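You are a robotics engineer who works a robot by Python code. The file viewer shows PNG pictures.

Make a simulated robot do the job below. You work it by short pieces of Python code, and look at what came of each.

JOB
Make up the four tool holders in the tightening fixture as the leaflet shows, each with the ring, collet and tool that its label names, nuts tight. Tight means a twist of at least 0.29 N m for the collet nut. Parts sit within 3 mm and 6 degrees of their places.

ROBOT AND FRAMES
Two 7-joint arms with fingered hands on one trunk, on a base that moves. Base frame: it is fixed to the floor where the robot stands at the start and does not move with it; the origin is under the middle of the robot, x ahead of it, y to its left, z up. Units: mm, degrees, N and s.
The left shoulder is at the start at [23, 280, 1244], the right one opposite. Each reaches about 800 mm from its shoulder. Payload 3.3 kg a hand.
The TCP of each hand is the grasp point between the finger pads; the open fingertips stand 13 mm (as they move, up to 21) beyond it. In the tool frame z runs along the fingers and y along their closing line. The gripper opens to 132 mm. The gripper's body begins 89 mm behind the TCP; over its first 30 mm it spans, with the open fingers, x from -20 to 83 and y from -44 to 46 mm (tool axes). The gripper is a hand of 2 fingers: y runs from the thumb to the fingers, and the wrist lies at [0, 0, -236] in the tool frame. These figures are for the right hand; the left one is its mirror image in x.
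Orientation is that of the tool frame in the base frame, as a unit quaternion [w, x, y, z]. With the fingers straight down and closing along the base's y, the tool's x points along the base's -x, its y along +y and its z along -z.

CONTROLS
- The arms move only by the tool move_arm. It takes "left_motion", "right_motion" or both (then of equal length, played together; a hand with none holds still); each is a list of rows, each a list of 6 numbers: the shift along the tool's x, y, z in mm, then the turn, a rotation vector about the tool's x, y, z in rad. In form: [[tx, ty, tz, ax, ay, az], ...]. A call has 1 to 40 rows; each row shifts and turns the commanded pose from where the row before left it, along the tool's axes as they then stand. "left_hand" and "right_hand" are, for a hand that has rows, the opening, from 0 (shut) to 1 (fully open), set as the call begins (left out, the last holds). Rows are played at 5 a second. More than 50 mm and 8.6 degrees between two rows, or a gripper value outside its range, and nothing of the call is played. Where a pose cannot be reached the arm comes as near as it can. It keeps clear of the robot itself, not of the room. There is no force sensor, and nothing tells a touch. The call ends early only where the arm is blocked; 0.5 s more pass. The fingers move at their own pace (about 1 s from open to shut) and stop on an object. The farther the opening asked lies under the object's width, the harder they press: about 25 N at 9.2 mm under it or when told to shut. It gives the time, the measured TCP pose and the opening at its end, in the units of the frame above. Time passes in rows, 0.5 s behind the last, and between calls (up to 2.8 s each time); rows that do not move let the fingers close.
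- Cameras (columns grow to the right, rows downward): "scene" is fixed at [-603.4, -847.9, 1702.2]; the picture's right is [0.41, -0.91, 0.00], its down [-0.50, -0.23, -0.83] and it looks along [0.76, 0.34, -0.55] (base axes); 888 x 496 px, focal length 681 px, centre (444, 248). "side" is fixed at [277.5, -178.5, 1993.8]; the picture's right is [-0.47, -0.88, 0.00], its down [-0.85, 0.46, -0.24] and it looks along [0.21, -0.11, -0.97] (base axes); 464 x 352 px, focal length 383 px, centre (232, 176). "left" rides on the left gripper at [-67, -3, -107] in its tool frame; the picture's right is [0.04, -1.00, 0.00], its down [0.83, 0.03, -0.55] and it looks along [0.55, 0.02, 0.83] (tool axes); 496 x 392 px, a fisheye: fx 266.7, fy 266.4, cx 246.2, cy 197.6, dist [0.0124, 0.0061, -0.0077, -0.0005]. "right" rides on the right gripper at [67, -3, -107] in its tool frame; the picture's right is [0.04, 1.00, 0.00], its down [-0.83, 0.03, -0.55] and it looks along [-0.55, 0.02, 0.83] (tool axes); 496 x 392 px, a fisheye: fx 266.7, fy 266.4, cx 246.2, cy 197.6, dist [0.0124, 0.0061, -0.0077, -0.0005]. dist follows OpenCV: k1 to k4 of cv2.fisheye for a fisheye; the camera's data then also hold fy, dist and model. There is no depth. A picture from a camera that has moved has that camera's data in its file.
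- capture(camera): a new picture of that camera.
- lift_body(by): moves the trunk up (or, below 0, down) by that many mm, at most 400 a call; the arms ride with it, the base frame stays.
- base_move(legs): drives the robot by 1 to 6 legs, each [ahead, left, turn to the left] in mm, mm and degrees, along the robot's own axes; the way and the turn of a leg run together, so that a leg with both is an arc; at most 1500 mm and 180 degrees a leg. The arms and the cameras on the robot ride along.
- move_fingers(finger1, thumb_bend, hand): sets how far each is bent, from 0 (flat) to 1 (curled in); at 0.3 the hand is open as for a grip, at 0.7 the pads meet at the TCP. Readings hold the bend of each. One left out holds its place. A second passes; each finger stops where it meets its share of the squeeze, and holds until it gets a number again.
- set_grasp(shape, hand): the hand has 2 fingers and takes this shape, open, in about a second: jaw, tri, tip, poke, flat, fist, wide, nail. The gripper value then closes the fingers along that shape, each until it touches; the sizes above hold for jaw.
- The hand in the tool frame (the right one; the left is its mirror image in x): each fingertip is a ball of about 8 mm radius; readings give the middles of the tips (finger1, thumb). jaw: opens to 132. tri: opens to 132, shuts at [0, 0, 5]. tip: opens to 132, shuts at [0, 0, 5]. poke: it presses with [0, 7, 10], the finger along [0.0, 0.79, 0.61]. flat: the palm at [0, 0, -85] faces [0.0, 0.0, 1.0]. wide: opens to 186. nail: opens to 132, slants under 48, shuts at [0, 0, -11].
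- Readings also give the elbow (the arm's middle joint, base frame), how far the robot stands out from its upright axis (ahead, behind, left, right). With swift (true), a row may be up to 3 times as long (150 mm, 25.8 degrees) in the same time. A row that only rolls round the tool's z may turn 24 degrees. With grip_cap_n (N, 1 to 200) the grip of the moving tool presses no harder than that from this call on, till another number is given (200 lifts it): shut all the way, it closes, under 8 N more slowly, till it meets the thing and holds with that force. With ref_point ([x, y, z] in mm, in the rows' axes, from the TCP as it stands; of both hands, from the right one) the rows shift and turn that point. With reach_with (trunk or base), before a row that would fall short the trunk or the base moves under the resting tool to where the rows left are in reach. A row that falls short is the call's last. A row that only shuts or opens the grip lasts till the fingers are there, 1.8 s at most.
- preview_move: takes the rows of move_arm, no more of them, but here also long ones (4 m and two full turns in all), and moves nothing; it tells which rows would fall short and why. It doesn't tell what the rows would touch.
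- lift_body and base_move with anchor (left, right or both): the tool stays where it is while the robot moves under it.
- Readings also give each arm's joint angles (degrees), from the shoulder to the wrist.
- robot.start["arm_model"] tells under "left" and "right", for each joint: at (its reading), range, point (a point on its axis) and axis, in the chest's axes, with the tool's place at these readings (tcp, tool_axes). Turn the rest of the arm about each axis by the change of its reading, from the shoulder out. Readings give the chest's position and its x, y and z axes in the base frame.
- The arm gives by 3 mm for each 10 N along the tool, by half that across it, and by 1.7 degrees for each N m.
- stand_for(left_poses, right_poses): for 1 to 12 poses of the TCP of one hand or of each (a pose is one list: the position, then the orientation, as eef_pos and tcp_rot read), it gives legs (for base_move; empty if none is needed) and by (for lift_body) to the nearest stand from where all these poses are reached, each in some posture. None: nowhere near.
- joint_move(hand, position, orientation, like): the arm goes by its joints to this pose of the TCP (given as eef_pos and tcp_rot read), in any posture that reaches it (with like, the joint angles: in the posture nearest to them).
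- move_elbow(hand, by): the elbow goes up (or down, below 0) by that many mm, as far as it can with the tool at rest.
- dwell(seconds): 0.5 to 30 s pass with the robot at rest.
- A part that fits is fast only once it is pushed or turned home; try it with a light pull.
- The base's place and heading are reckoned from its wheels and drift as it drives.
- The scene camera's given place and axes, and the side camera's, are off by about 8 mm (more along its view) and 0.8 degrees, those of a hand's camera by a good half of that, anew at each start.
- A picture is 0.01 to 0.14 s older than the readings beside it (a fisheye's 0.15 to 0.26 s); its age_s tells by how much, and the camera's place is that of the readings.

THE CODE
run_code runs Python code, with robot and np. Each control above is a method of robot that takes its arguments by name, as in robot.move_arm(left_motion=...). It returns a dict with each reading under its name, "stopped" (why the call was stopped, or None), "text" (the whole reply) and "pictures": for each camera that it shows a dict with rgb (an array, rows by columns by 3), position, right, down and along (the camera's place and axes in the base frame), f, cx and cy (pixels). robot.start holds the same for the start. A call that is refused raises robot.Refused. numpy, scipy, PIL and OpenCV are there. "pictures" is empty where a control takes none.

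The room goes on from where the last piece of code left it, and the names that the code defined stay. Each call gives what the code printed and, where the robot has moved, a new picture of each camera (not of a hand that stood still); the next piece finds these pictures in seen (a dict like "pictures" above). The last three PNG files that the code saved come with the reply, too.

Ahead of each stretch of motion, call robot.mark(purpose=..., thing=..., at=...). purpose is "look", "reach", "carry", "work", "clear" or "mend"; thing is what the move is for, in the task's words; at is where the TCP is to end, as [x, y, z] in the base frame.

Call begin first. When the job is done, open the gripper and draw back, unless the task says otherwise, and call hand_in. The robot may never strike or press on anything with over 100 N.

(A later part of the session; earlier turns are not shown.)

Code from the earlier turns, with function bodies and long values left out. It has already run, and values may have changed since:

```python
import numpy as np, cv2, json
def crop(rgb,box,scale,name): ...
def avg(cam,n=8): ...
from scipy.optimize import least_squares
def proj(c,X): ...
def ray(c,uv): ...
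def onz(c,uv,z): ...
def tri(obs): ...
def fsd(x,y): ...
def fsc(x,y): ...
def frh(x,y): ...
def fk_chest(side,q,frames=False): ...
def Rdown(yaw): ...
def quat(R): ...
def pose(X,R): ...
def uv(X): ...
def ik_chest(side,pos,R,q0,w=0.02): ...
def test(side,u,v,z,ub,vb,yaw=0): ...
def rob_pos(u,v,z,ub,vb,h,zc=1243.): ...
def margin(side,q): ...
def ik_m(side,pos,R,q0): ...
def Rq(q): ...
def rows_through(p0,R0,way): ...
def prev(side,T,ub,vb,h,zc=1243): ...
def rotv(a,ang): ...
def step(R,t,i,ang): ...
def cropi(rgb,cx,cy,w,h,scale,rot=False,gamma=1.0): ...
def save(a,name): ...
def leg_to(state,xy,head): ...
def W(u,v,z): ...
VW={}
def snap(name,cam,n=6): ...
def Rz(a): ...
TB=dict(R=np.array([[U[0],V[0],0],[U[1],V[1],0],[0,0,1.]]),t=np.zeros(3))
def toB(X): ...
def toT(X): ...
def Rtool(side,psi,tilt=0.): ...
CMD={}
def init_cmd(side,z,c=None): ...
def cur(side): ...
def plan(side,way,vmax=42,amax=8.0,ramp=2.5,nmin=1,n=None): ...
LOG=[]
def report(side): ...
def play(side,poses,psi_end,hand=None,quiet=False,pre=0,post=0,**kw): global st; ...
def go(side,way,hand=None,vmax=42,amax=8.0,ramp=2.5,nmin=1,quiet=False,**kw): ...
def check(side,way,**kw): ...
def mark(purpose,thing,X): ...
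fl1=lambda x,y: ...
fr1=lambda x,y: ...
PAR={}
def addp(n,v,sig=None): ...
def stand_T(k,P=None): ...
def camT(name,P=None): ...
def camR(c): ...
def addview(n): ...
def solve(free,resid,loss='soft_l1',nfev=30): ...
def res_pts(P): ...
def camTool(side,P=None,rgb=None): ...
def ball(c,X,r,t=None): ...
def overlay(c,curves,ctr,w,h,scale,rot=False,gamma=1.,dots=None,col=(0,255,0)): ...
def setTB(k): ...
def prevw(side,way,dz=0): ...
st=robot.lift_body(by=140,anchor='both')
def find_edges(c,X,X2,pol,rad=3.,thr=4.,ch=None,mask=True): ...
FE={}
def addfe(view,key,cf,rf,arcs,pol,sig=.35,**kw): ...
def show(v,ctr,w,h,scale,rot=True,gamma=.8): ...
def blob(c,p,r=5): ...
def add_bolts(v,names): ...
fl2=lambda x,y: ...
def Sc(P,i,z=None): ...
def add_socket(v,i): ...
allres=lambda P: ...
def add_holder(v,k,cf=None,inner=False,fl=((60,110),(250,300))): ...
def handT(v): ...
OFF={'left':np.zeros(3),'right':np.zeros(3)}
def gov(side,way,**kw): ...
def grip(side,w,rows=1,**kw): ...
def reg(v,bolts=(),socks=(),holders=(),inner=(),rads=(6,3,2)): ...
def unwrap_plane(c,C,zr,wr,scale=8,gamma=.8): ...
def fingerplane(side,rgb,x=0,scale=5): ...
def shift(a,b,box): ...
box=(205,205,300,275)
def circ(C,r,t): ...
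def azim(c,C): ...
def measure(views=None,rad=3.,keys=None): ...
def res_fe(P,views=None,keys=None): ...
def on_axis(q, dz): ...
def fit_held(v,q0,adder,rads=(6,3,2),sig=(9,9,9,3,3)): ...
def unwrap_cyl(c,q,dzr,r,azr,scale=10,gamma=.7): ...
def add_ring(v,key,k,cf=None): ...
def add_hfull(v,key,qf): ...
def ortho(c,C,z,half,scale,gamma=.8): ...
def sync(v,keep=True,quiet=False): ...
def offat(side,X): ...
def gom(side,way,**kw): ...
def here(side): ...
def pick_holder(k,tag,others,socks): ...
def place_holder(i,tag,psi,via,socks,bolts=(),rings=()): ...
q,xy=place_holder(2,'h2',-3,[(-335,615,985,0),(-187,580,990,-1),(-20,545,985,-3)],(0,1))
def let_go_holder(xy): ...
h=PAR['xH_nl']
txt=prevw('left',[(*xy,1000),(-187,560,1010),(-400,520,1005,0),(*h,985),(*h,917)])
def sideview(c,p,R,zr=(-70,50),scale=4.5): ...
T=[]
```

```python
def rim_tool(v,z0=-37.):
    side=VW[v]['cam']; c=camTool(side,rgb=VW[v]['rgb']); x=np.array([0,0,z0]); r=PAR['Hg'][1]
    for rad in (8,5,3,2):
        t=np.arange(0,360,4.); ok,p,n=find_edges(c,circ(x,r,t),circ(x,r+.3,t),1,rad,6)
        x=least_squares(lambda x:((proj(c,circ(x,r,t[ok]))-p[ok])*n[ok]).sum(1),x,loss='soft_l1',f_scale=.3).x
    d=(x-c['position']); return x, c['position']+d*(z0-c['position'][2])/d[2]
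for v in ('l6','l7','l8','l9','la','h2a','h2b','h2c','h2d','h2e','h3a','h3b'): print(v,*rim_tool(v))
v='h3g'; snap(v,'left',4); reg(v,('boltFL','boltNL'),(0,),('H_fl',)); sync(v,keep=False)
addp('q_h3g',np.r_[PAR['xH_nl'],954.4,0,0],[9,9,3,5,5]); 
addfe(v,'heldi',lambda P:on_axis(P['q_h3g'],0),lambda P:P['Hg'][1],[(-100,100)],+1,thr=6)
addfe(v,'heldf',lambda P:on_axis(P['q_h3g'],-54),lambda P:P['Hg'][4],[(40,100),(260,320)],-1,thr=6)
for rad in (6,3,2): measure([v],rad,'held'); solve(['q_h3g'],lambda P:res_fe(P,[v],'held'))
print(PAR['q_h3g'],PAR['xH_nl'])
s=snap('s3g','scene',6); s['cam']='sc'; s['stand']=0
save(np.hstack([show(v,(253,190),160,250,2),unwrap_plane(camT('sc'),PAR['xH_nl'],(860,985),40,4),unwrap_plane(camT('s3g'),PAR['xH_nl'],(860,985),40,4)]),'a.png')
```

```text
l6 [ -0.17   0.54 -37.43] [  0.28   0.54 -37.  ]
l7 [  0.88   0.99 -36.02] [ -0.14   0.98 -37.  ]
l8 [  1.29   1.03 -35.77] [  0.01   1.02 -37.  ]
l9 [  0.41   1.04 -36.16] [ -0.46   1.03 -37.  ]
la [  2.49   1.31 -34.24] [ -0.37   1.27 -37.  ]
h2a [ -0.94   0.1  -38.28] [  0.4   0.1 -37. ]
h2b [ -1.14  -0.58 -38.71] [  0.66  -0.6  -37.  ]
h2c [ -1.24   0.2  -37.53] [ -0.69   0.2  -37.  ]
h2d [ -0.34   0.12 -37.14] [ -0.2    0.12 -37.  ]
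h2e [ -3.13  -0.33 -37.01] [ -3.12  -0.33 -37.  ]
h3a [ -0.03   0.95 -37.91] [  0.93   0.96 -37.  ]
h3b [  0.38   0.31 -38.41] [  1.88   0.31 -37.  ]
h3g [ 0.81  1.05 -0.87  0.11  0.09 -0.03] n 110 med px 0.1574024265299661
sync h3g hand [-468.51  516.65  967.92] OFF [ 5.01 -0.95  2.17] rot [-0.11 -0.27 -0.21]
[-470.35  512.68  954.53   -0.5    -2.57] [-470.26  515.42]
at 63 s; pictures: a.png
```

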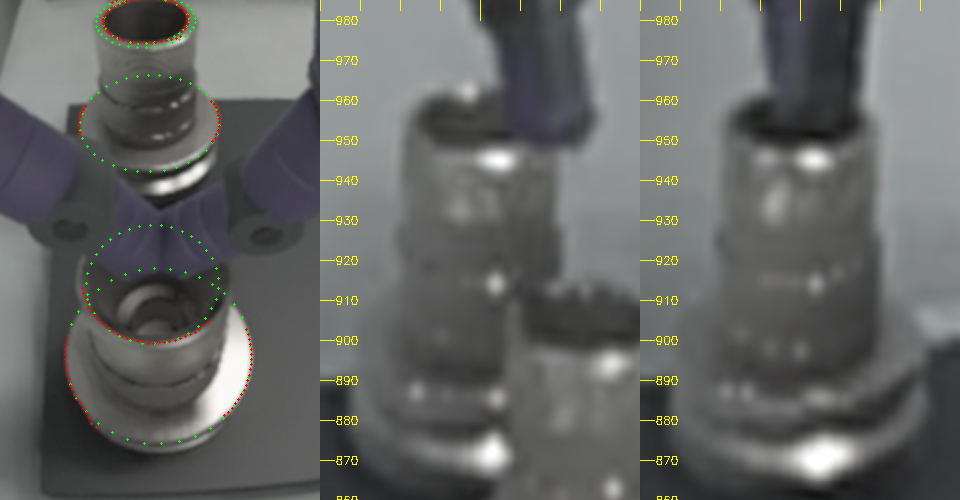

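```python
def centre_on_holder(tag,xt=0.0):
    v=tag; snap(v,'left',3); x,y=rim_tool(v); print('rim',x,y)
    t=.5*(x+y) if abs(x[2]+37.5)<2 else x
    e=np.array([t[0]-xt,t[1]-.5,0]); R=TB['R'].T@CMD['left'][1]
    if abs(e[0])>.45 or abs(e[1])>1:
        c=cur('left'); go('left',[c[:3]+R@e],vmax=5,quiet=True); snap(v,'left',3); print('rim',*rim_tool(v))
def lift_holder(tag):
    c=cur('left'); grip('left',0,rows=2,grip_cap_n=45); snap(tag+'b','left',2); x0,y0=rim_tool(tag+'b'); print('gripped',x0,y0)
    mark('carry','tool holder',(*(c+np.r_[OFF['left'],0,0])[:2],967))
    for dz,vm,n in ((6,2.5,'c'),(20,6,'c2'),(50,12,'d')):
        go('left',[c[:3]+[0,0,dz]],vmax=vm,quiet=True); snap(tag+n,'left',2); x,y=rim_tool(tag+n); print(dz,x,y,st['left_width'])
        if abs(x[2]-x0[2])>3.5 or abs(y[0])>3.5 or not 34<st['left_width']<38.5: raise RuntimeError('slipping')
    v=tag+'d'; addview(v); p,R=handT(v); q=np.r_[p+R@x,0,0]
    s=snap(tag+'s','scene',8); s['cam']='sc'; s['stand']=0
    save(np.hstack([unwrap_plane(camT(tag+'s'),q,(880,950),36,7),cropi(VW[v]['rgb'],253,160,130,150,3.3,True,.8)[:490]]),'a.png')
    print('scene azimuth',azim(camT(tag+'s'),q))
h=PAR['xH_nl']+[0,-.3]; mark('mend','tool holder',(*h,917))
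OFF['left']=np.array([3.6,-2.,1.3])
c=cur('left'); go('left',[c[:3]+[0,0,11]],vmax=8,quiet=True)
gov('left',[(*h,917)],vmax=16,hand=64/132,pre=2)
centre_on_holder('h3h')
lift_holder('h3')
```

```text
left cmd [-473.86  517.12  915.7     0.      0.  ] read-cmd [1.8  0.47 1.7 ] rot [-0.28 -0.23 -0.01] w 63.6 J [84, 92, -128, 88, -46, 2, 14] zc 1380.5 stop None
rim [ -1.67  -0.21 -37.77] [ -0.87  -0.22 -37.  ]
rim [ -0.88  -0.1  -38.09] [  0.26  -0.1  -37.  ]
left cmd [-474.58  515.85  915.7     0.      0.  ] read-cmd [ 1.34 -0.25  1.7 ] rot [-0.32 -0.12 -0.01] w 35.9 J [84, 92, -128, 88, -46, 2, 14] zc 1381.1 stop None
gripped [  0.45   0.85 -38.66] [  2.24   0.86 -37.  ]
6 [  1.56   1.25 -37.42] [  2.01   1.26 -37.  ] 34.9
20 [  1.34  -0.84 -37.27] [  1.62  -0.85 -37.  ] 15.6
Traceback (most recent call last):
  File "code46", line 23, in <module>
    lift_holder('h3')
    ~~~~~~~~~~~^^^^^^
  File "code46", line 13, in lift_holder
    if abs(x[2]-x0[2])>3.5 or abs(y[0])>3.5 or not 34<st['left_width']<38.5: raise RuntimeError('slipping')
                                                                             ^^^^^^^^^^^^^^^^^^^^^^^^^^^^^^
RuntimeError: slipping
at 71 s; pictures: scene, left, side
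```

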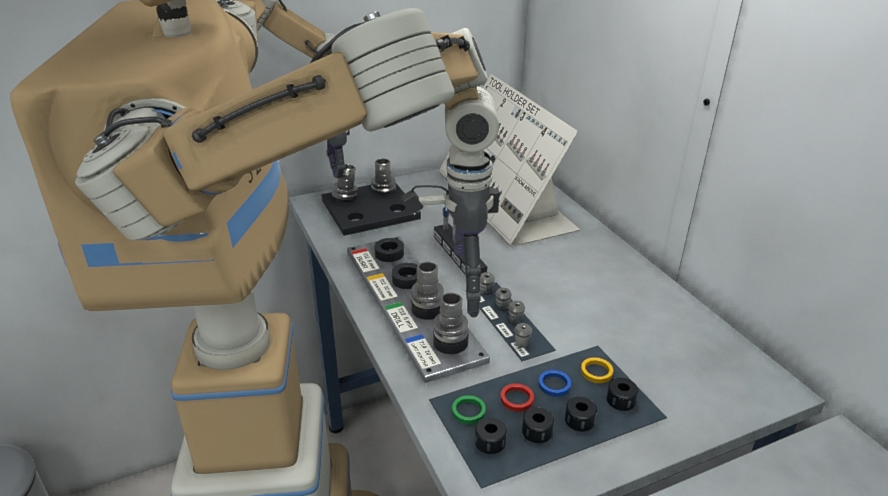

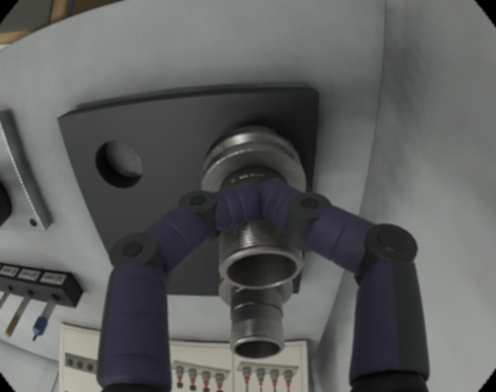

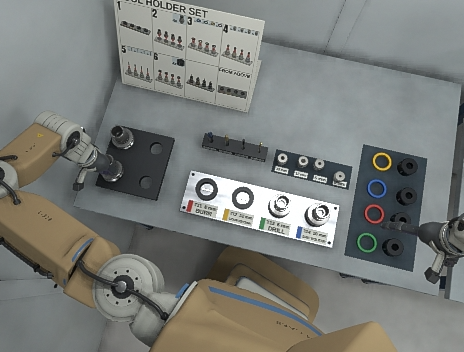

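```python
for s_,c_,z in LOG[-4:]: print(z['time_s'],c_[:3].round(0),z['left_width'],z['left_fingertips'],z['left_bend'],z['left_eef_pos'],z['left_tcp_rot'])
v='h3k'; snap(v,'left',4); s=snap('s3k','scene',8); s['cam']='sc'; s['stand']=0; s=snap('d3k','side',8); s['cam']='sd'; s['stand']=0
save(np.hstack([cropi(VW[n]['rgb'],250,200,170,230,2,True,.75) for n in ('h3b','h3c','h3c2','h3k')]),'a.png')
save(np.hstack([cropi(VW['s3k']['rgb'],345,180,70,70,8,False,.7),cropi(VW['d3k']['rgb'],108,165,70,70,8,False,.7)]),'b.png')
```

```text
66.9 [-475.  516.  916.] 63.6 [[-0.4, 40.0, 4.6], [-0.5, -39.8, 4.7]] [0.51, 0.51] [699.0, 3.8, 917.7] [0.001, 0.934, -0.358, -0.002]
68.7 [-475.  516.  916.] 35.9 [[0.2, 26.7, 5.6], [0.4, -24.8, 4.4]] [0.59, 0.6] [699.2, 4.7, 917.4] [0.0, 0.934, -0.358, -0.003]
70.0 [-475.  516.  922.] 34.9 [[0.1, 25.8, 4.9], [-0.1, -24.0, 4.0]] [0.59, 0.6] [698.5, 2.7, 919.9] [0.001, 0.934, -0.358, -0.002]
71.3 [-475.  516.  936.] 15.6 [[0.5, 4.5, -1.6], [-0.1, -6.8, -0.4]] [0.74, 0.67] [694.3, 12.4, 938.2] [-0.003, 0.935, -0.355, -0.01]
at 71 s; pictures: a.png, b.png
```

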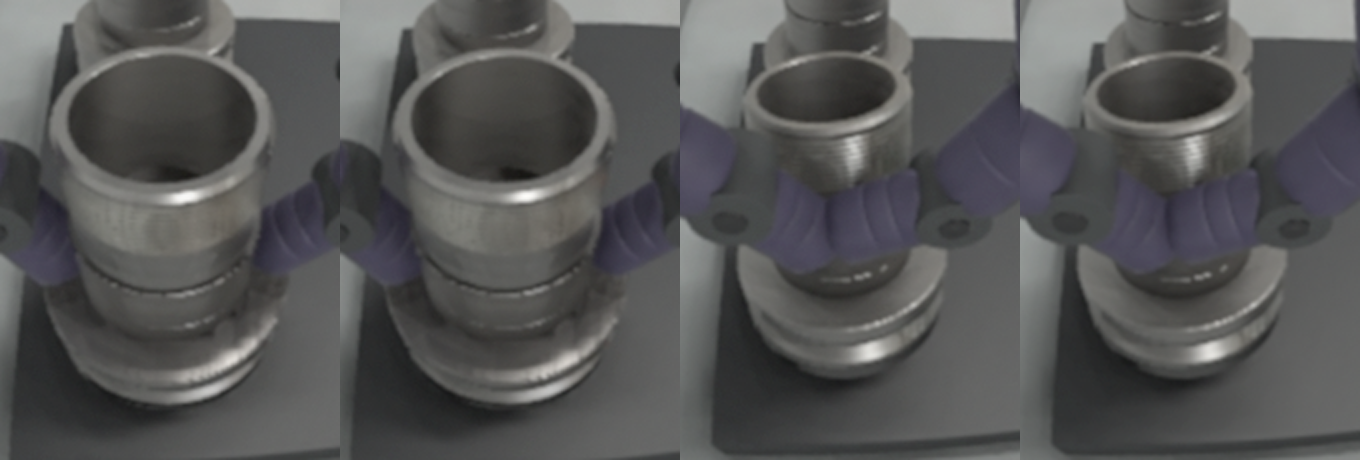

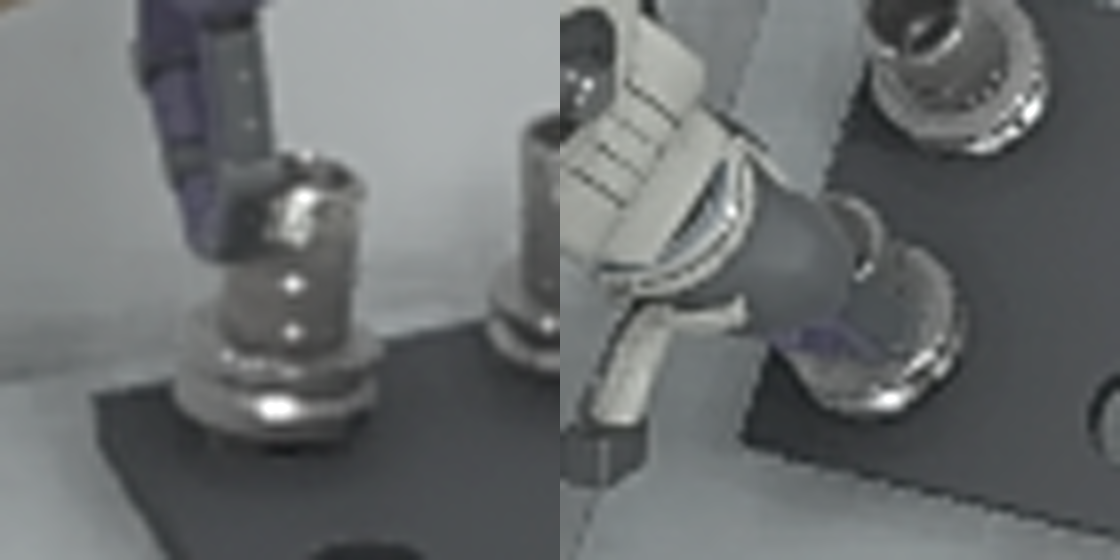

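```python
def addview(n,s=1.): addp('v_'+n,np.zeros(6),[s,s,s,.1*s,.1*s,.1*s])
# tray top corners and the empty hole as extra landmarks are not modelled; use the socket, bolts and far holders
for v,so,ho in (('h3b',(0,),('H_fl',)),('h3c',(0,),('H_fl',)),('l6',(0,),('H_nl',)),('l7',(0,),('H_nl',)),('l8',(0,),('H_nl',))):
    print(v,'given camera',toT(VW[v]['position']))
def flow(a,b,box): return shift(VW[a],VW[b],box)
print('tray corner h3b->h3c',flow('h3b','h3c',(290,55,340,105)),'hole',flow('h3b','h3c',(70,140,140,205)))
print('tray corner l6->l7',flow('l6','l7',(155,55,205,105)),'l7->l8',flow('l7','l8',(160,55,210,105)))
c=camT('h3a'); X=onz(c,(322,90),870)[0]; print(X,proj(c,X)-proj(c,X-[0,0,6]))
save(np.hstack([cropi(VW[n]['rgb'],200,140,330,200,2,True,.6) for n in ('h3b','h3c')]),'a.png')
```

```text
h3b given camera [-477.76  449.56 1023.2 ]
h3c given camera [-476.51  449.21 1026.8 ]
l6 given camera [-376.93  450.75 1024.5 ]
l7 given camera [-375.76  451.53 1033.  ]
l8 given camera [-377.53  450.21 1042.6 ]
tray corner h3b->h3c [-0.36 -2.01  0.9 ] hole [ 1.29 -2.59  0.94]
tray corner l6->l7 [ 4.76 -3.3   0.94] l7->l8 [ 2.39 -1.08  0.95]
[-512.22  476.62  870.  ] [[2.63 1.94]]
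at 71 s; pictures: a.png
```

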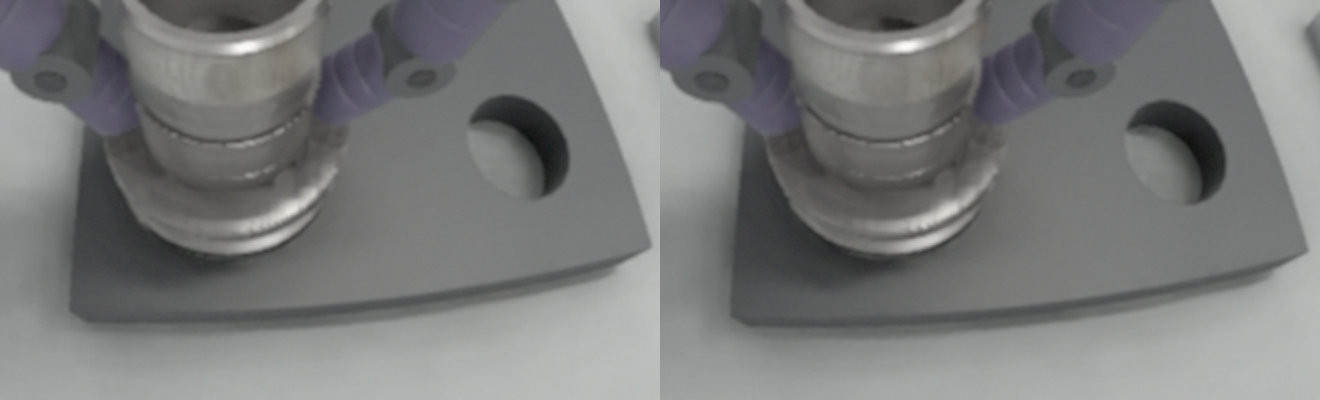

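```python
print('h3h->h3b tray corner',flow('h3h','h3b',(290,55,340,105)),'hole',flow('h3h','h3b',(70,140,140,205)),'rim',flow('h3h','h3b',box),'flange',flow('h3h','h3b',(215,100,295,135)))
print('h2a->h2b plate',flow('h2a','h2b',(20,60,100,130)),'far',flow('h2a','h2b',(380,120,470,220)),'rim',flow('h2a','h2b',box),'flange',flow('h2a','h2b',(215,100,295,135)))
print('h3b->h3c rim',flow('h3b','h3c',box),'flange',flow('h3b','h3c',(215,100,295,135)))
# hole size and tray height
addp('hole',[-370.5,515.4,870,20]); 
for v in ('h3a','h3g'):
    addfe(v,'hole1',lambda P:P['hole'][:3],lambda P:P['hole'][3],[(110,250)],+1,thr=4)
    addfe(v,'hole2',lambda P:P['hole'][:3],lambda P:P['hole'][3],[(-60,60)],0,thr=3)
for rad in (8,5,3,2): measure(['h3a','h3g'],rad,'hole'); s_=solve(['hole'],lambda P:res_fe(P,['h3a','h3g'],'hole'))
print(PAR['hole'],s_)
for k in [k for k in FE if k[1].startswith('hole')]: FE.pop(k)
PAR.pop('hole')
v='h3k'; addview(v,4); add_socket(v,0); add_holder(v,'H_fl')
def draw_holder(c,q): return [circ(on_axis(q,dz),r,np.arange(0,360,12)) for dz,r in ((0,19),(-54,31.6),(-68,31.6),(-102.4,17.5))]
c=camT('s3k')
save(np.hstack([overlay(c,draw_holder(c,np.r_[PAR['xH_nl']+d,z,0,t]),(345,185),60,70,7,False,.7) for d,z,t in (([0,0],954.4,0),([0,13],958,8),([0,18],960,11))]),'a.png')
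```

```text
h3h->h3b tray corner [-1.38  2.29  0.89] hole [-0.84  1.97  0.95] rim [-2.15  4.3   0.91] flange [-1.47  2.88  0.97]
h2a->h2b plate [ 0.27 -0.14  0.98] far [1.33 0.26 0.93] rim [2.16 0.34 0.96] flange [1.16 0.05 0.99]
h3b->h3c rim [-0.65  0.41  0.9 ] flange [0.25 0.17 0.98]
[-369.9   516.33  870.23   19.99] {'hole': array([0.25, 0.18, 0.41, 0.06])}
at 71 s; pictures: a.png
```

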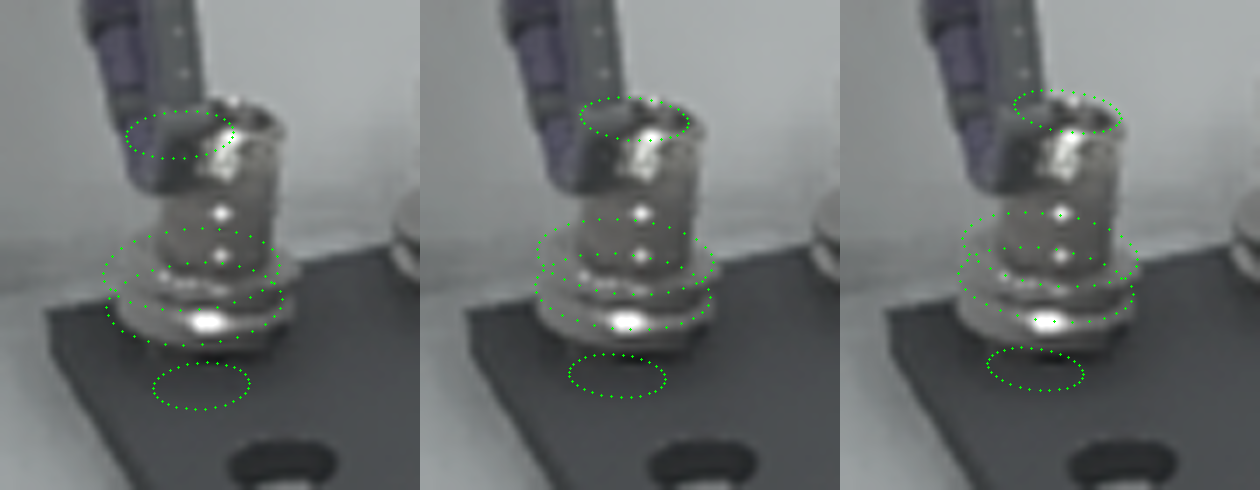

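```python
mark('mend','tool holder',(*PAR['xH_nl'],936))
grip('left',74,rows=3,grip_cap_n=200)
v='h3m'; snap(v,'left',4); reg(v,('boltFL','boltNL'),(0,),('H_fl',)); sync(v)
p,R=handT(v); q=fit_held(v,np.r_[PAR['xH_nl'],954.4,0,0],add_hfull,rads=(8,5,3,2),sig=(9,9,1,.5,.5))
hn,hf=PAR['xH_nl'],PAR['xH_fl']
for psi,tl in ((45,25),(35,28)):
    print(psi,tl,prevw('left',[(*hn,918,psi,tl),(*hn,970,psi,tl),(-400,520,985,psi,tl),(-187,560,985,psi,tl),(-75,536,966,psi,tl),(-75,536,930,psi,tl),(-75,536,1010,psi,tl),(*hf,1000,psi,tl),(*hf,918,psi,tl),(*hf,985,psi,tl),(-187,536,980,psi,tl),(-187,536,930,psi,tl),(-187,536,1010,psi,tl)]))
```

```text
left cmd [-474.58  515.85  935.7     0.      0.  ] read-cmd [2.31 0.62 1.2 ] rot [-0.28 -0.23 -0.16] w 74.4 J [86, 95, -123, 90, -53, 0, 13] zc 1381.7 stop None
h3m [ 0.78  1.29  1.06  0.07 -0.04  0.  ] n 85 med px 0.11907051538620617
sync h3m hand [-468.94  515.56  936.35] OFF [ 5.64 -0.29  0.65] rot [-0.19 -0.32 -0.15]
h3m held [-469.62  515.55  954.12    0.13   -0.82] +- [0.  0.1 0.1 0.1 0.1] in tool [ -0.07  -0.58 -17.77] med px 0.34
45 25 left hand would fall short: row 7, 13 (row 7: joint 5, 7 at its end (1 is at the shoulder); short by 41.0 mm and 0.0 degrees; the last pose is in reach with the trunk moved by 50.0 mm; with reach_with the robot looks for a place from which the rows are in reach)
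35 28 left hand would fall short: row 7, 13 (row 7: joint 5, 7 at its end (1 is at the shoulder); short by 21.0 mm and 0.0 degrees; another posture of the arm reaches the last pose; with reach_with the robot looks for a place from which the rows are in reach)
at 73 s; pictures: scene, left, side
```

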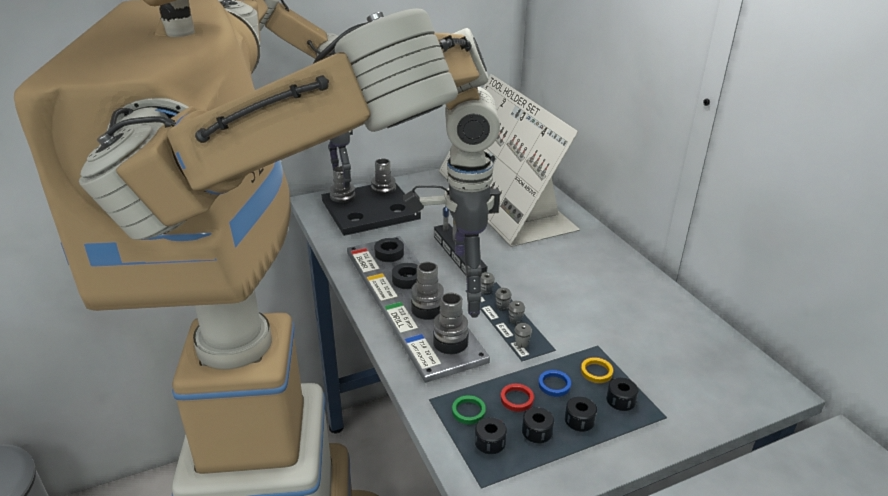

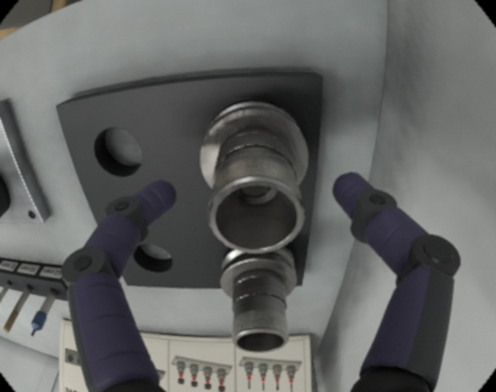

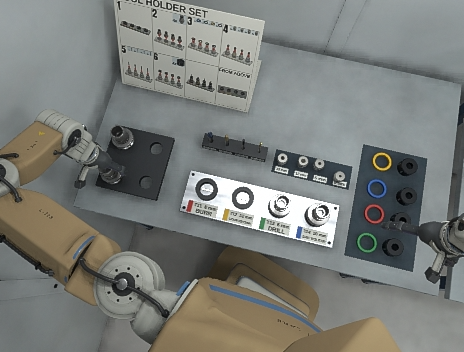

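```python
PAR['xH_nl']=np.array([-469.8,515.5]); hn=PAR['xH_nl']
psi,tl=30,27
def tcp_for(side,X,psi,tl,pt):   # TCP that puts tool point pt at X
    return np.array(X,float)-Rtool(side,psi,tl)@np.array(pt,float)
G=tcp_for('left',(*hn,920.5),psi,tl,(0,0.3,-3)); print(G)
txt=prevw('left',[(*G,psi,tl),(*hn,970,psi,tl),(-400,520,985,psi,tl),(-187,560,985,psi,tl),(-75,536,966,psi,tl),(-75,536,930,psi,tl),(-75,536,1005,15,tl),(*hf,1000,psi,tl),(*hf,918,psi,tl),(*hf,985,psi,tl),(-187,536,980,psi,tl),(-187,536,930,psi,tl),(-187,536,1005,15,tl)]); print(txt)
if txt.startswith('every'):
    OFF['left']=np.array([4.6,-1.2,1.])
    mark('mend','tool holder',G)
    gov('left',[(*G,psi,tl)],vmax=8,amax=6,hand=66/132)
    v='h3n'; snap(v,'left',4); add_hfull(v,'q',lambda P:np.r_[P['xH_nl'],P['Hg'][0],0,0]); FE.pop((v,'qg')); addview(v)
    for rad in (10,6,3,2): measure([v],rad); solve(['v_'+v],lambda P:res_fe(P,[v]))
    sync(v); p,R=handT(v); print('axis point in tool',R.T@(np.r_[hn,920.5]-p))
    save(show(v,(248,196),496,392,2),'a.png')
```

```text
[-470.74  516.53  917.83]
every row is in reach
left cmd [-475.34  517.73  916.83   30.     27.  ] read-cmd [3.79 0.19 2.17] rot [-0.23 -0.13  0.02] w 65.5 J [61, 99, -128, 110, -3, -33, 40] zc 1381.5 stop None
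sync h3n hand [-471.25  517.77  918.58] OFF [4.09 0.04 1.75] rot [-0.28 -0.3  -0.27]
axis point in tool [-1.54  0.14 -2.92]
at 75 s; pictures: scene, left, side, a.png
```

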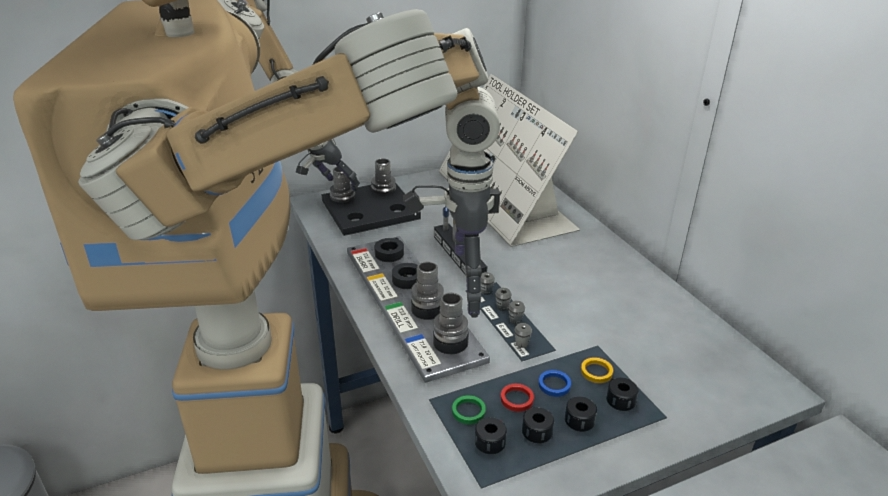

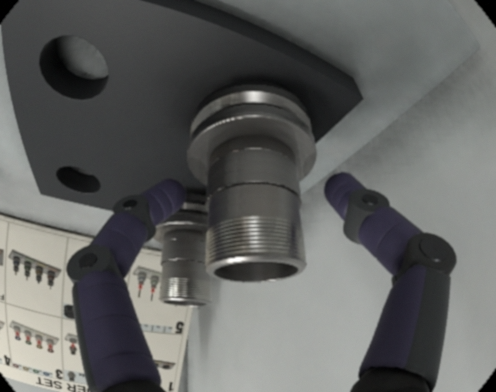

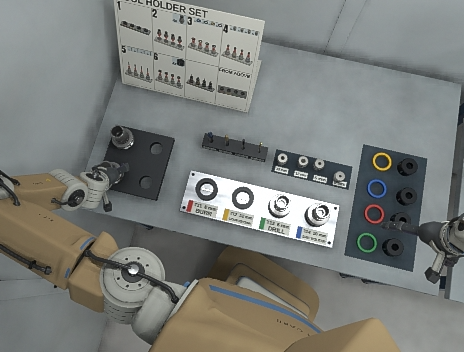

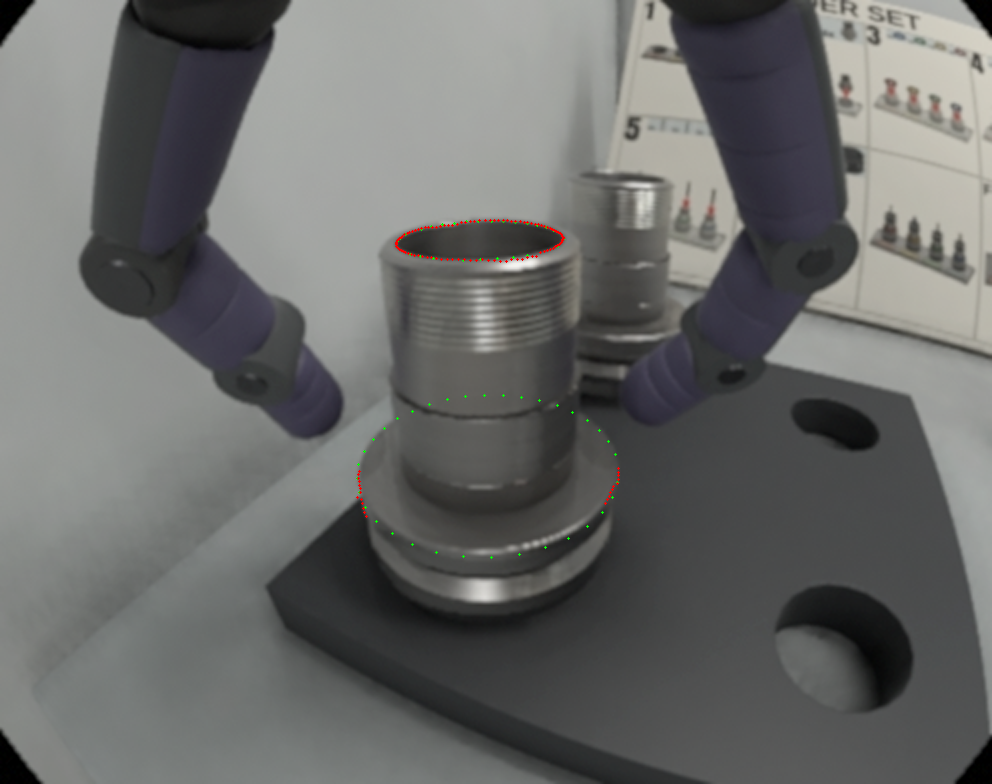

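```python
def held_tool(v,q0=None,tiltsig=3.):
    """holder's pose from the hand picture: top in table frame for the fitted hand pose"""
    n='q_'+v; addp(n,q0,[9,9,9,tiltsig,tiltsig]); qf=lambda P:P[n]
    addfe(v,'heldi',lambda P:on_axis(qf(P),0),lambda P:P['Hg'][1],[(-180,175)],+1,thr=6)
    addfe(v,'heldf',lambda P:on_axis(qf(P),-54.1),lambda P:P['Hg'][4],[(40,80),(280,320)],0,thr=5,sig=.6)
    addfe(v,'heldg',lambda P:on_axis(qf(P),P['Hg2'][2]),lambda P:P['Hg2'][3],[(-65,65)],-1,thr=4)
    for rad in (7,4,2.5,2): measure([v],rad,'held'); solve([n],lambda P:res_fe(P,[v],'held'))
    return PAR[n]
PAR['Hg2'][2:4]=[-32,20.]
addfe('h3n','qg',lambda P:np.r_[P['xH_nl'],P['Hg'][0]+P['Hg2'][2]],lambda P:P['Hg2'][3],[(-65,65)],-1,thr=4)
for rad in (4,2.5,2): measure(['h3n'],rad,'qg'); solve(['Hg2'],lambda P:np.r_[res_fe(P,['h3n'],'qg'),(P['Hg2'][[0,1,3,4,5]]-[-68,31.6,20,-103,17.5])/.1])
print(PAR['Hg2'])
def in_hand(v,t0,tiltsig=3.):
    addview(v); p,R=handT(v); q=held_tool(v,np.r_[p+R@t0,0,0],tiltsig)
    top=R.T@(q[:3]-p); bot=R.T@(on_axis(q,-102.4)[:3]-p); print(v,'top',top,'bottom',bot,'tilt',q[3:],'w',VW[v]['width']); return q,top,bot
def lift_slanted(tag,G):
    c=cur('left'); grip('left',0,rows=2); snap(tag+'b','left',2)
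    t0=Rtool('left',psi,tl).T@(np.r_[G[:2],954.4]-G); q,t0,b0=in_hand(tag+'b',t0)
    mark('carry','tool holder',(G[0],G[1],G[2]+50))
    for dz,vm,n,po in ((9,3,'c',1),(50,9,'d',0)):
        go('left',[c[:3]+[0,0,dz]],vmax=vm,post=po); snap(tag+n,'left',3); q,t,b=in_hand(tag+n,t0)
        if np.linalg.norm(t-t0)>4.5 or not 34<st['left_width']<39: raise RuntimeError('slipping')
    s=snap(tag+'s','scene',8); s['cam']='sc'; s['stand']=0
    save(np.hstack([unwrap_plane(camT(tag+'s'),q,(880,950),36,7),show(tag+'d',(253,165),170,245,2)]),'a.png')
    print('scene azimuth',azim(camT(tag+'s'),q)); return q,t,b
G=tcp_for('left',(*hn,916),psi,tl,(0,0.3,-1))
gov('left',[G],vmax=4)
q,t,b=lift_slanted('h3',G)
```

```text
[ -68.     31.6   -30.03   20.26 -103.     17.5 ]
left cmd [-474.38  515.71  913.36   30.     27.  ] read-cmd [2.38 0.46 2.34] rot [-0.26 -0.05 -0.32] w 65.5 J [61, 98, -129, 110, -2, -34, 40] zc 1381.6 stop None
left cmd [-474.38  515.71  913.36   30.     27.  ] read-cmd [1.35 1.16 1.84] rot [-0.07 -0.12 -0.13] w 36.3 J [61, 98, -129, 110, -2, -34, 40] zc 1381.6 stop None
h3b top [ 18.98   0.3  -34.73] bottom [-27.2    0.15  56.67] tilt [0.05 0.01] w 36.3
left cmd [-474.38  515.71  922.36   30.     27.  ] read-cmd [ 1.69 -0.56  2.44] rot [-0.13 -0.23 -0.38] w 35.9 J [59, 99, -126, 112, -3, -34, 39] zc 1384.0 stop None
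h3c top [ 17.29   0.73 -34.54] bottom [-26.21  -0.12  58.15] tilt [ 1.18 -1.17] w 35.9
left cmd [-474.38  515.71  963.36   30.     27.  ] read-cmd [1.83 0.78 1.84] rot [-0.13 -0.23 -0.38] w 35.9 J [60, 108, -117, 118, -14, -34, 39] zc 1384.0 stop None
h3d top [ 17.91   0.83 -33.88] bottom [-24.36  -0.16  59.39] tilt [ 1.53 -1.91] w 35.9
scene azimuth -14.739820486838408
at 81 s; pictures: scene, left, side, a.png
```

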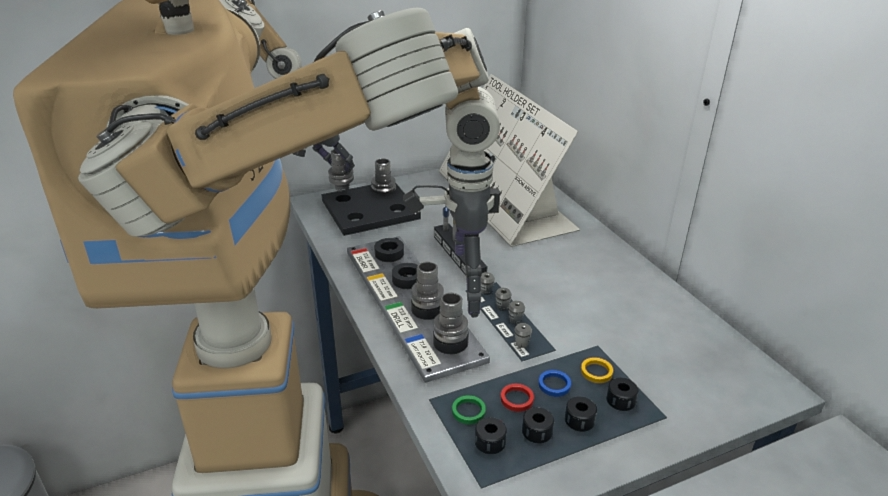

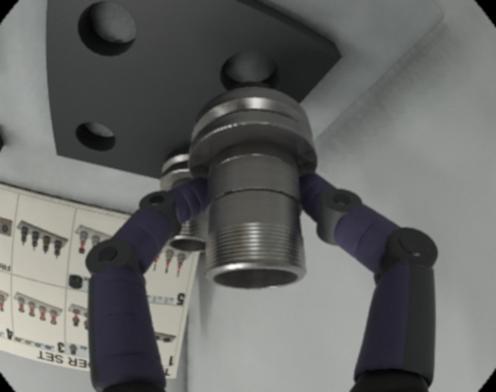

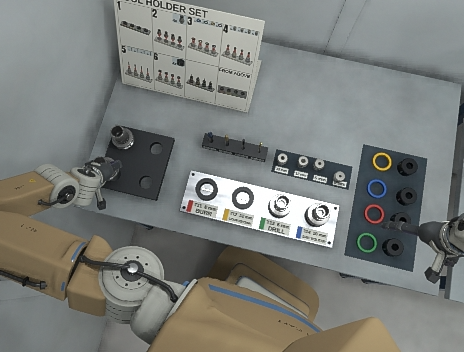

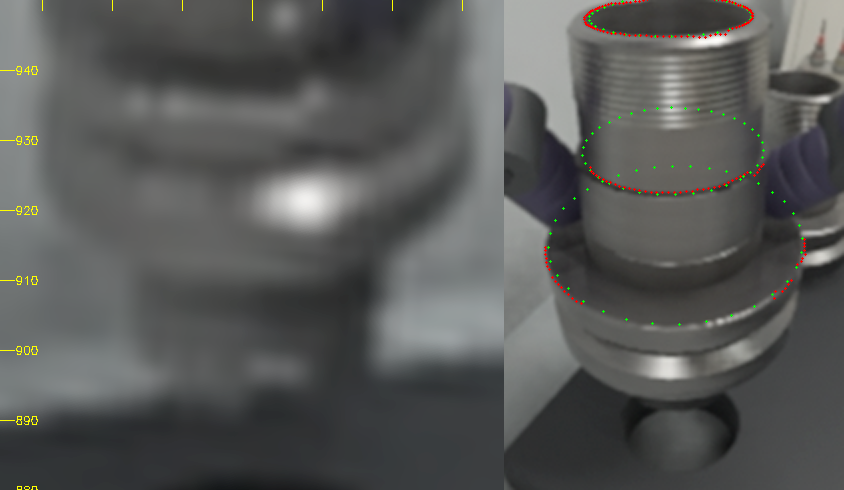

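```python
def hover_slanted(i,tag,via,b,psi2,tl2,socks,bolts=()):
    C=Sc(PAR,i); G=tcp_for('left',(C[0],C[1],900),psi2,tl2,b); mark('carry','tool holder',G-[0,0,32])
    gom('left',via+[(*G,psi2,tl2)],vmax=30,ramp=4,post=1)
    v=tag+'e'; snap(v,'left',3); reg(v,bolts,socks); sync(v); p,R=handT(v)
    q=held_tool(v,np.r_[p+R@t,0,0]); print('top',q,'bottom',on_axis(q,-102.4)[:3],'socket',C,'in tool',R.T@(q[:3]-p))
    s=snap(tag+'s','scene',12); s['cam']='sc'; s['stand']=0
    a=unwrap_plane(camT(tag+'s'),q,(875,945),36,7,1.); a=np.clip((a.astype(float)-15)*1.9,0,255).astype(np.uint8)
    save(np.hstack([a,show(v,(253,145),400,245,2)]),'a.png'); print('scene azimuth',azim(camT(tag+'s'),q)); return q
q=hover_slanted(1,'h3',[(-435,519,980,31,26),(-300,540,984,33,25),(-170,548,983,34,24.6)],b,35,24.6,(0,))
```

```text
left cmd [-78.78 537.18 962.18  35.    24.6 ] read-cmd [ 2.77 -0.94  3.12] rot [-0.09 -0.17 -0.25] w 0.0 J [90, 4, -131, 116, -77, -25, 168] zc 1387.9 stop None
h3e [ 0.46  0.71  0.51 -0.02 -0.08 -0.03] n 93 med px 0.17440131622033095
sync h3e hand [-72.84 534.52 965.03] OFF [ 5.93 -2.65  2.85] rot [-0.17 -0.32 -0.32]
top [ -72.49  531.94 1004.41   -0.71    0.55] bottom [-71.21 530.96 902.02] socket [-75.22 536.02 889.08] in tool [ 14.07  -1.07 -36.85]
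scene azimuth -20.472716956744907
at 86 s; pictures: scene, left, side, a.png
```

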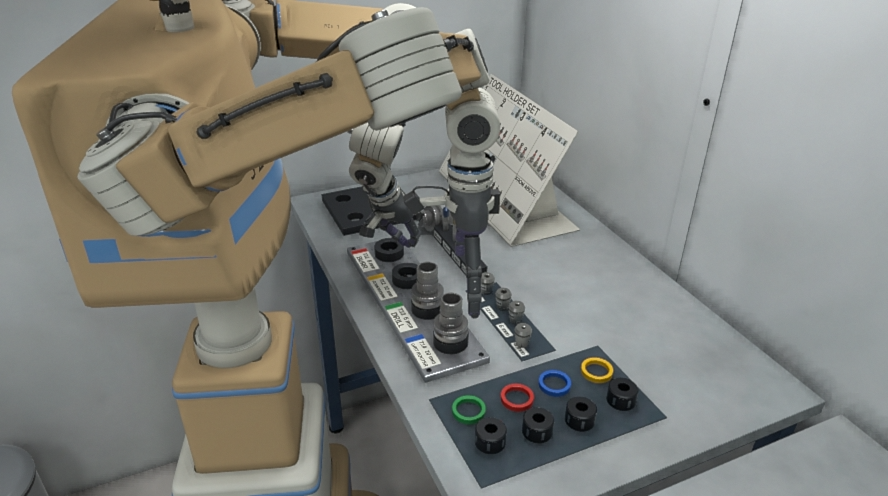

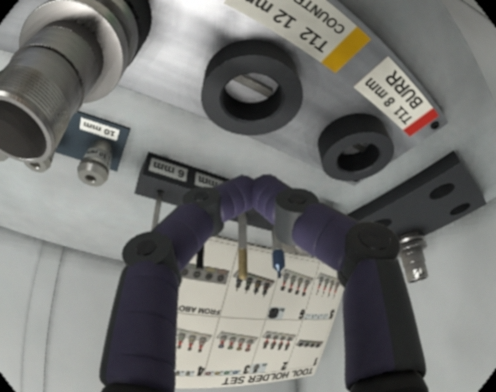

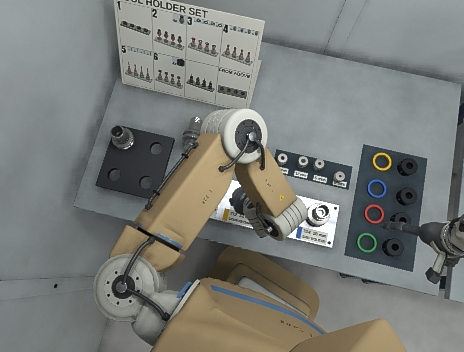

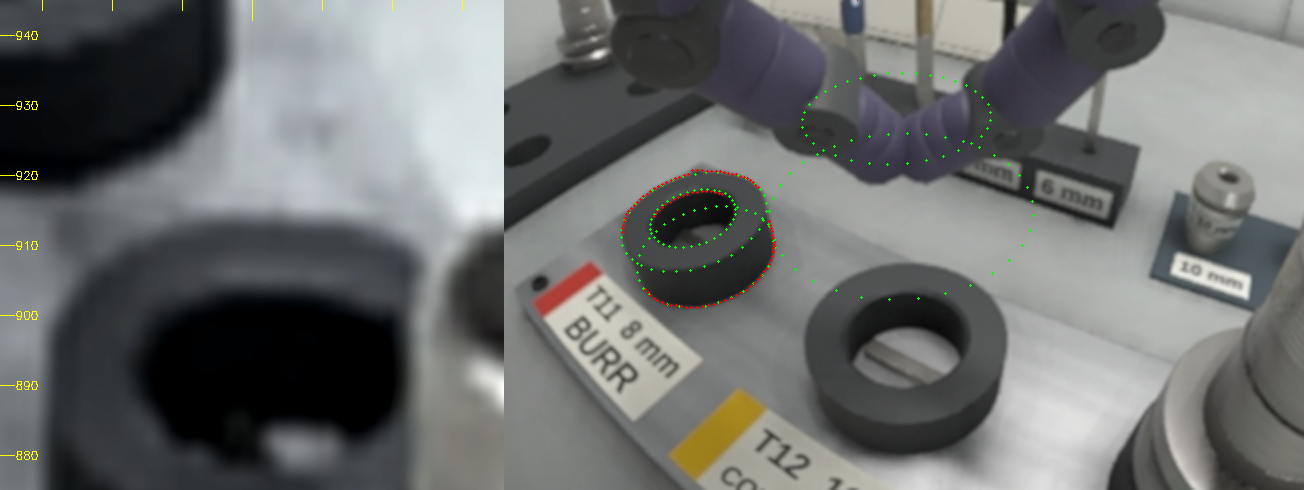

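```python
d=snap('dx','side',10); d['cam']='sd'; d['stand']=0; s=snap('sx','scene',10); s['cam']='sc'; s['stand']=0
save(np.hstack([cropi(d['rgb'],190,145,110,100,6,False,.8),cropi(s['rgb'],430,215,110,100,6,False,.8)]),'a.png')
save(np.hstack([cropi(VW['h3e']['rgb'],300,235,330,170,3,True,.7)]),'b.png')
print('wedge check',toT(VW['h3k']['position']),toT(VW['h3m']['position']))
```

```text
wedge check [-476.87  442.43 1045.1 ] [-476.25  450.12 1042.5 ]
at 86 s; pictures: a.png, b.png
```

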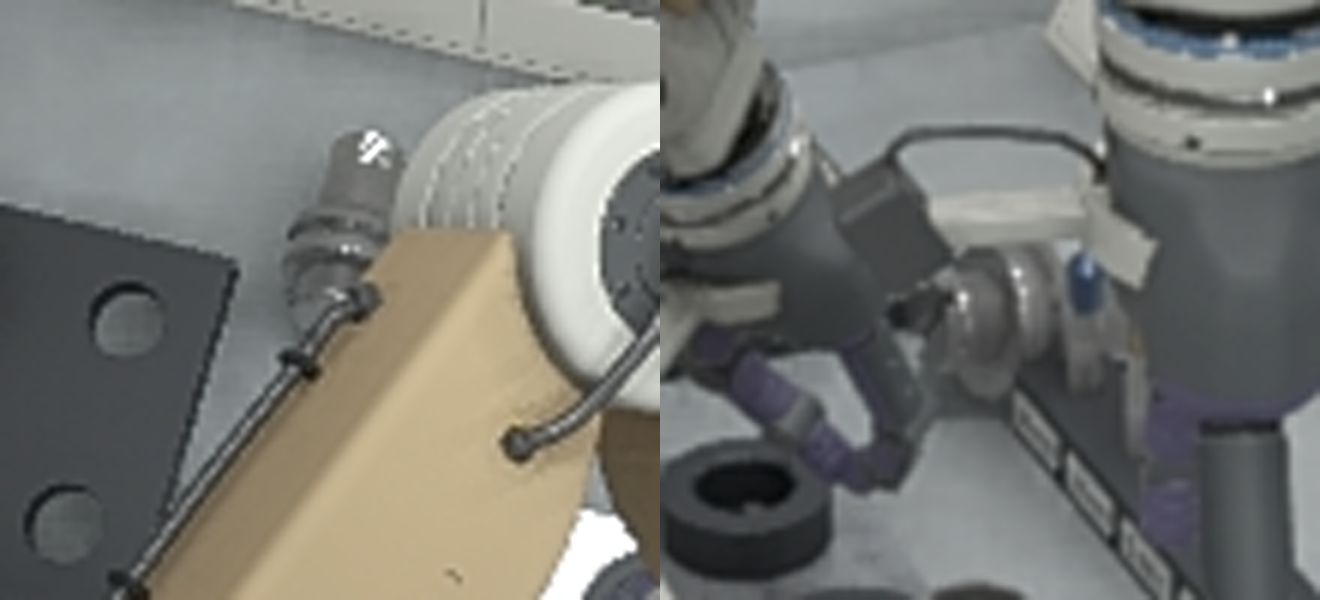

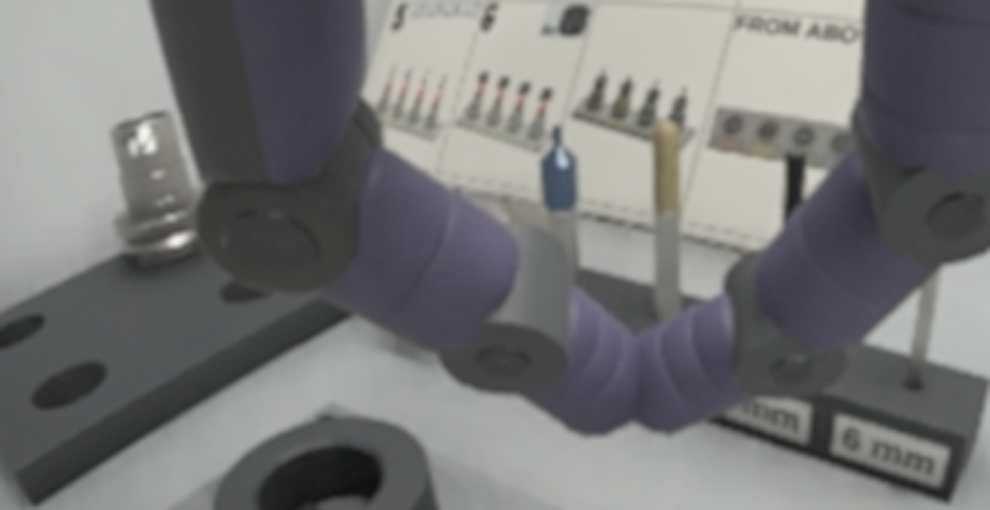

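```python
print('lying flange',onz(camT('dx'),(135+335/6-.5,95+262/6-.5),883.5),'nose end',onz(camT('dx'),(135+368/6-.5,95+135/6-.5),875))
def meridian(c,C,zr,rr,scale=10):
    """near side of a round part: picture on the upright half plane towards the camera is degenerate, so draw rings"""
c=camT('h3n'); C=PAR['xH_nl']
a=cropi(c['rgb'],252,125,150,110,8,False,.7).copy(); x0,y0=177,70
az=azim(c,np.r_[C,0])
for z in range(870,902,5):
    p=(proj(c,circ(np.r_[C,z],31.6,az+np.array([-90,-75,-60,0,60,75,90])))-[x0,y0]+.5)*8-.5
    for q_ in p: cv2.circle(a,(int(q_[0]),int(q_[1])),2,(255,0,0) if z%10==0 else (0,255,0),-1)
save(a[::-1,::-1].copy(),'a.png')
save(np.hstack([fingerplane('left',VW[v]['rgb'],0,4.3)[130:] for v in ('h3n','h3d')]),'b.png')
```

```text
lying flange [[-272.32  677.01  883.5 ]] nose end [[-275.56  751.13  875.  ]]
at 86 s; pictures: a.png, b.png
```

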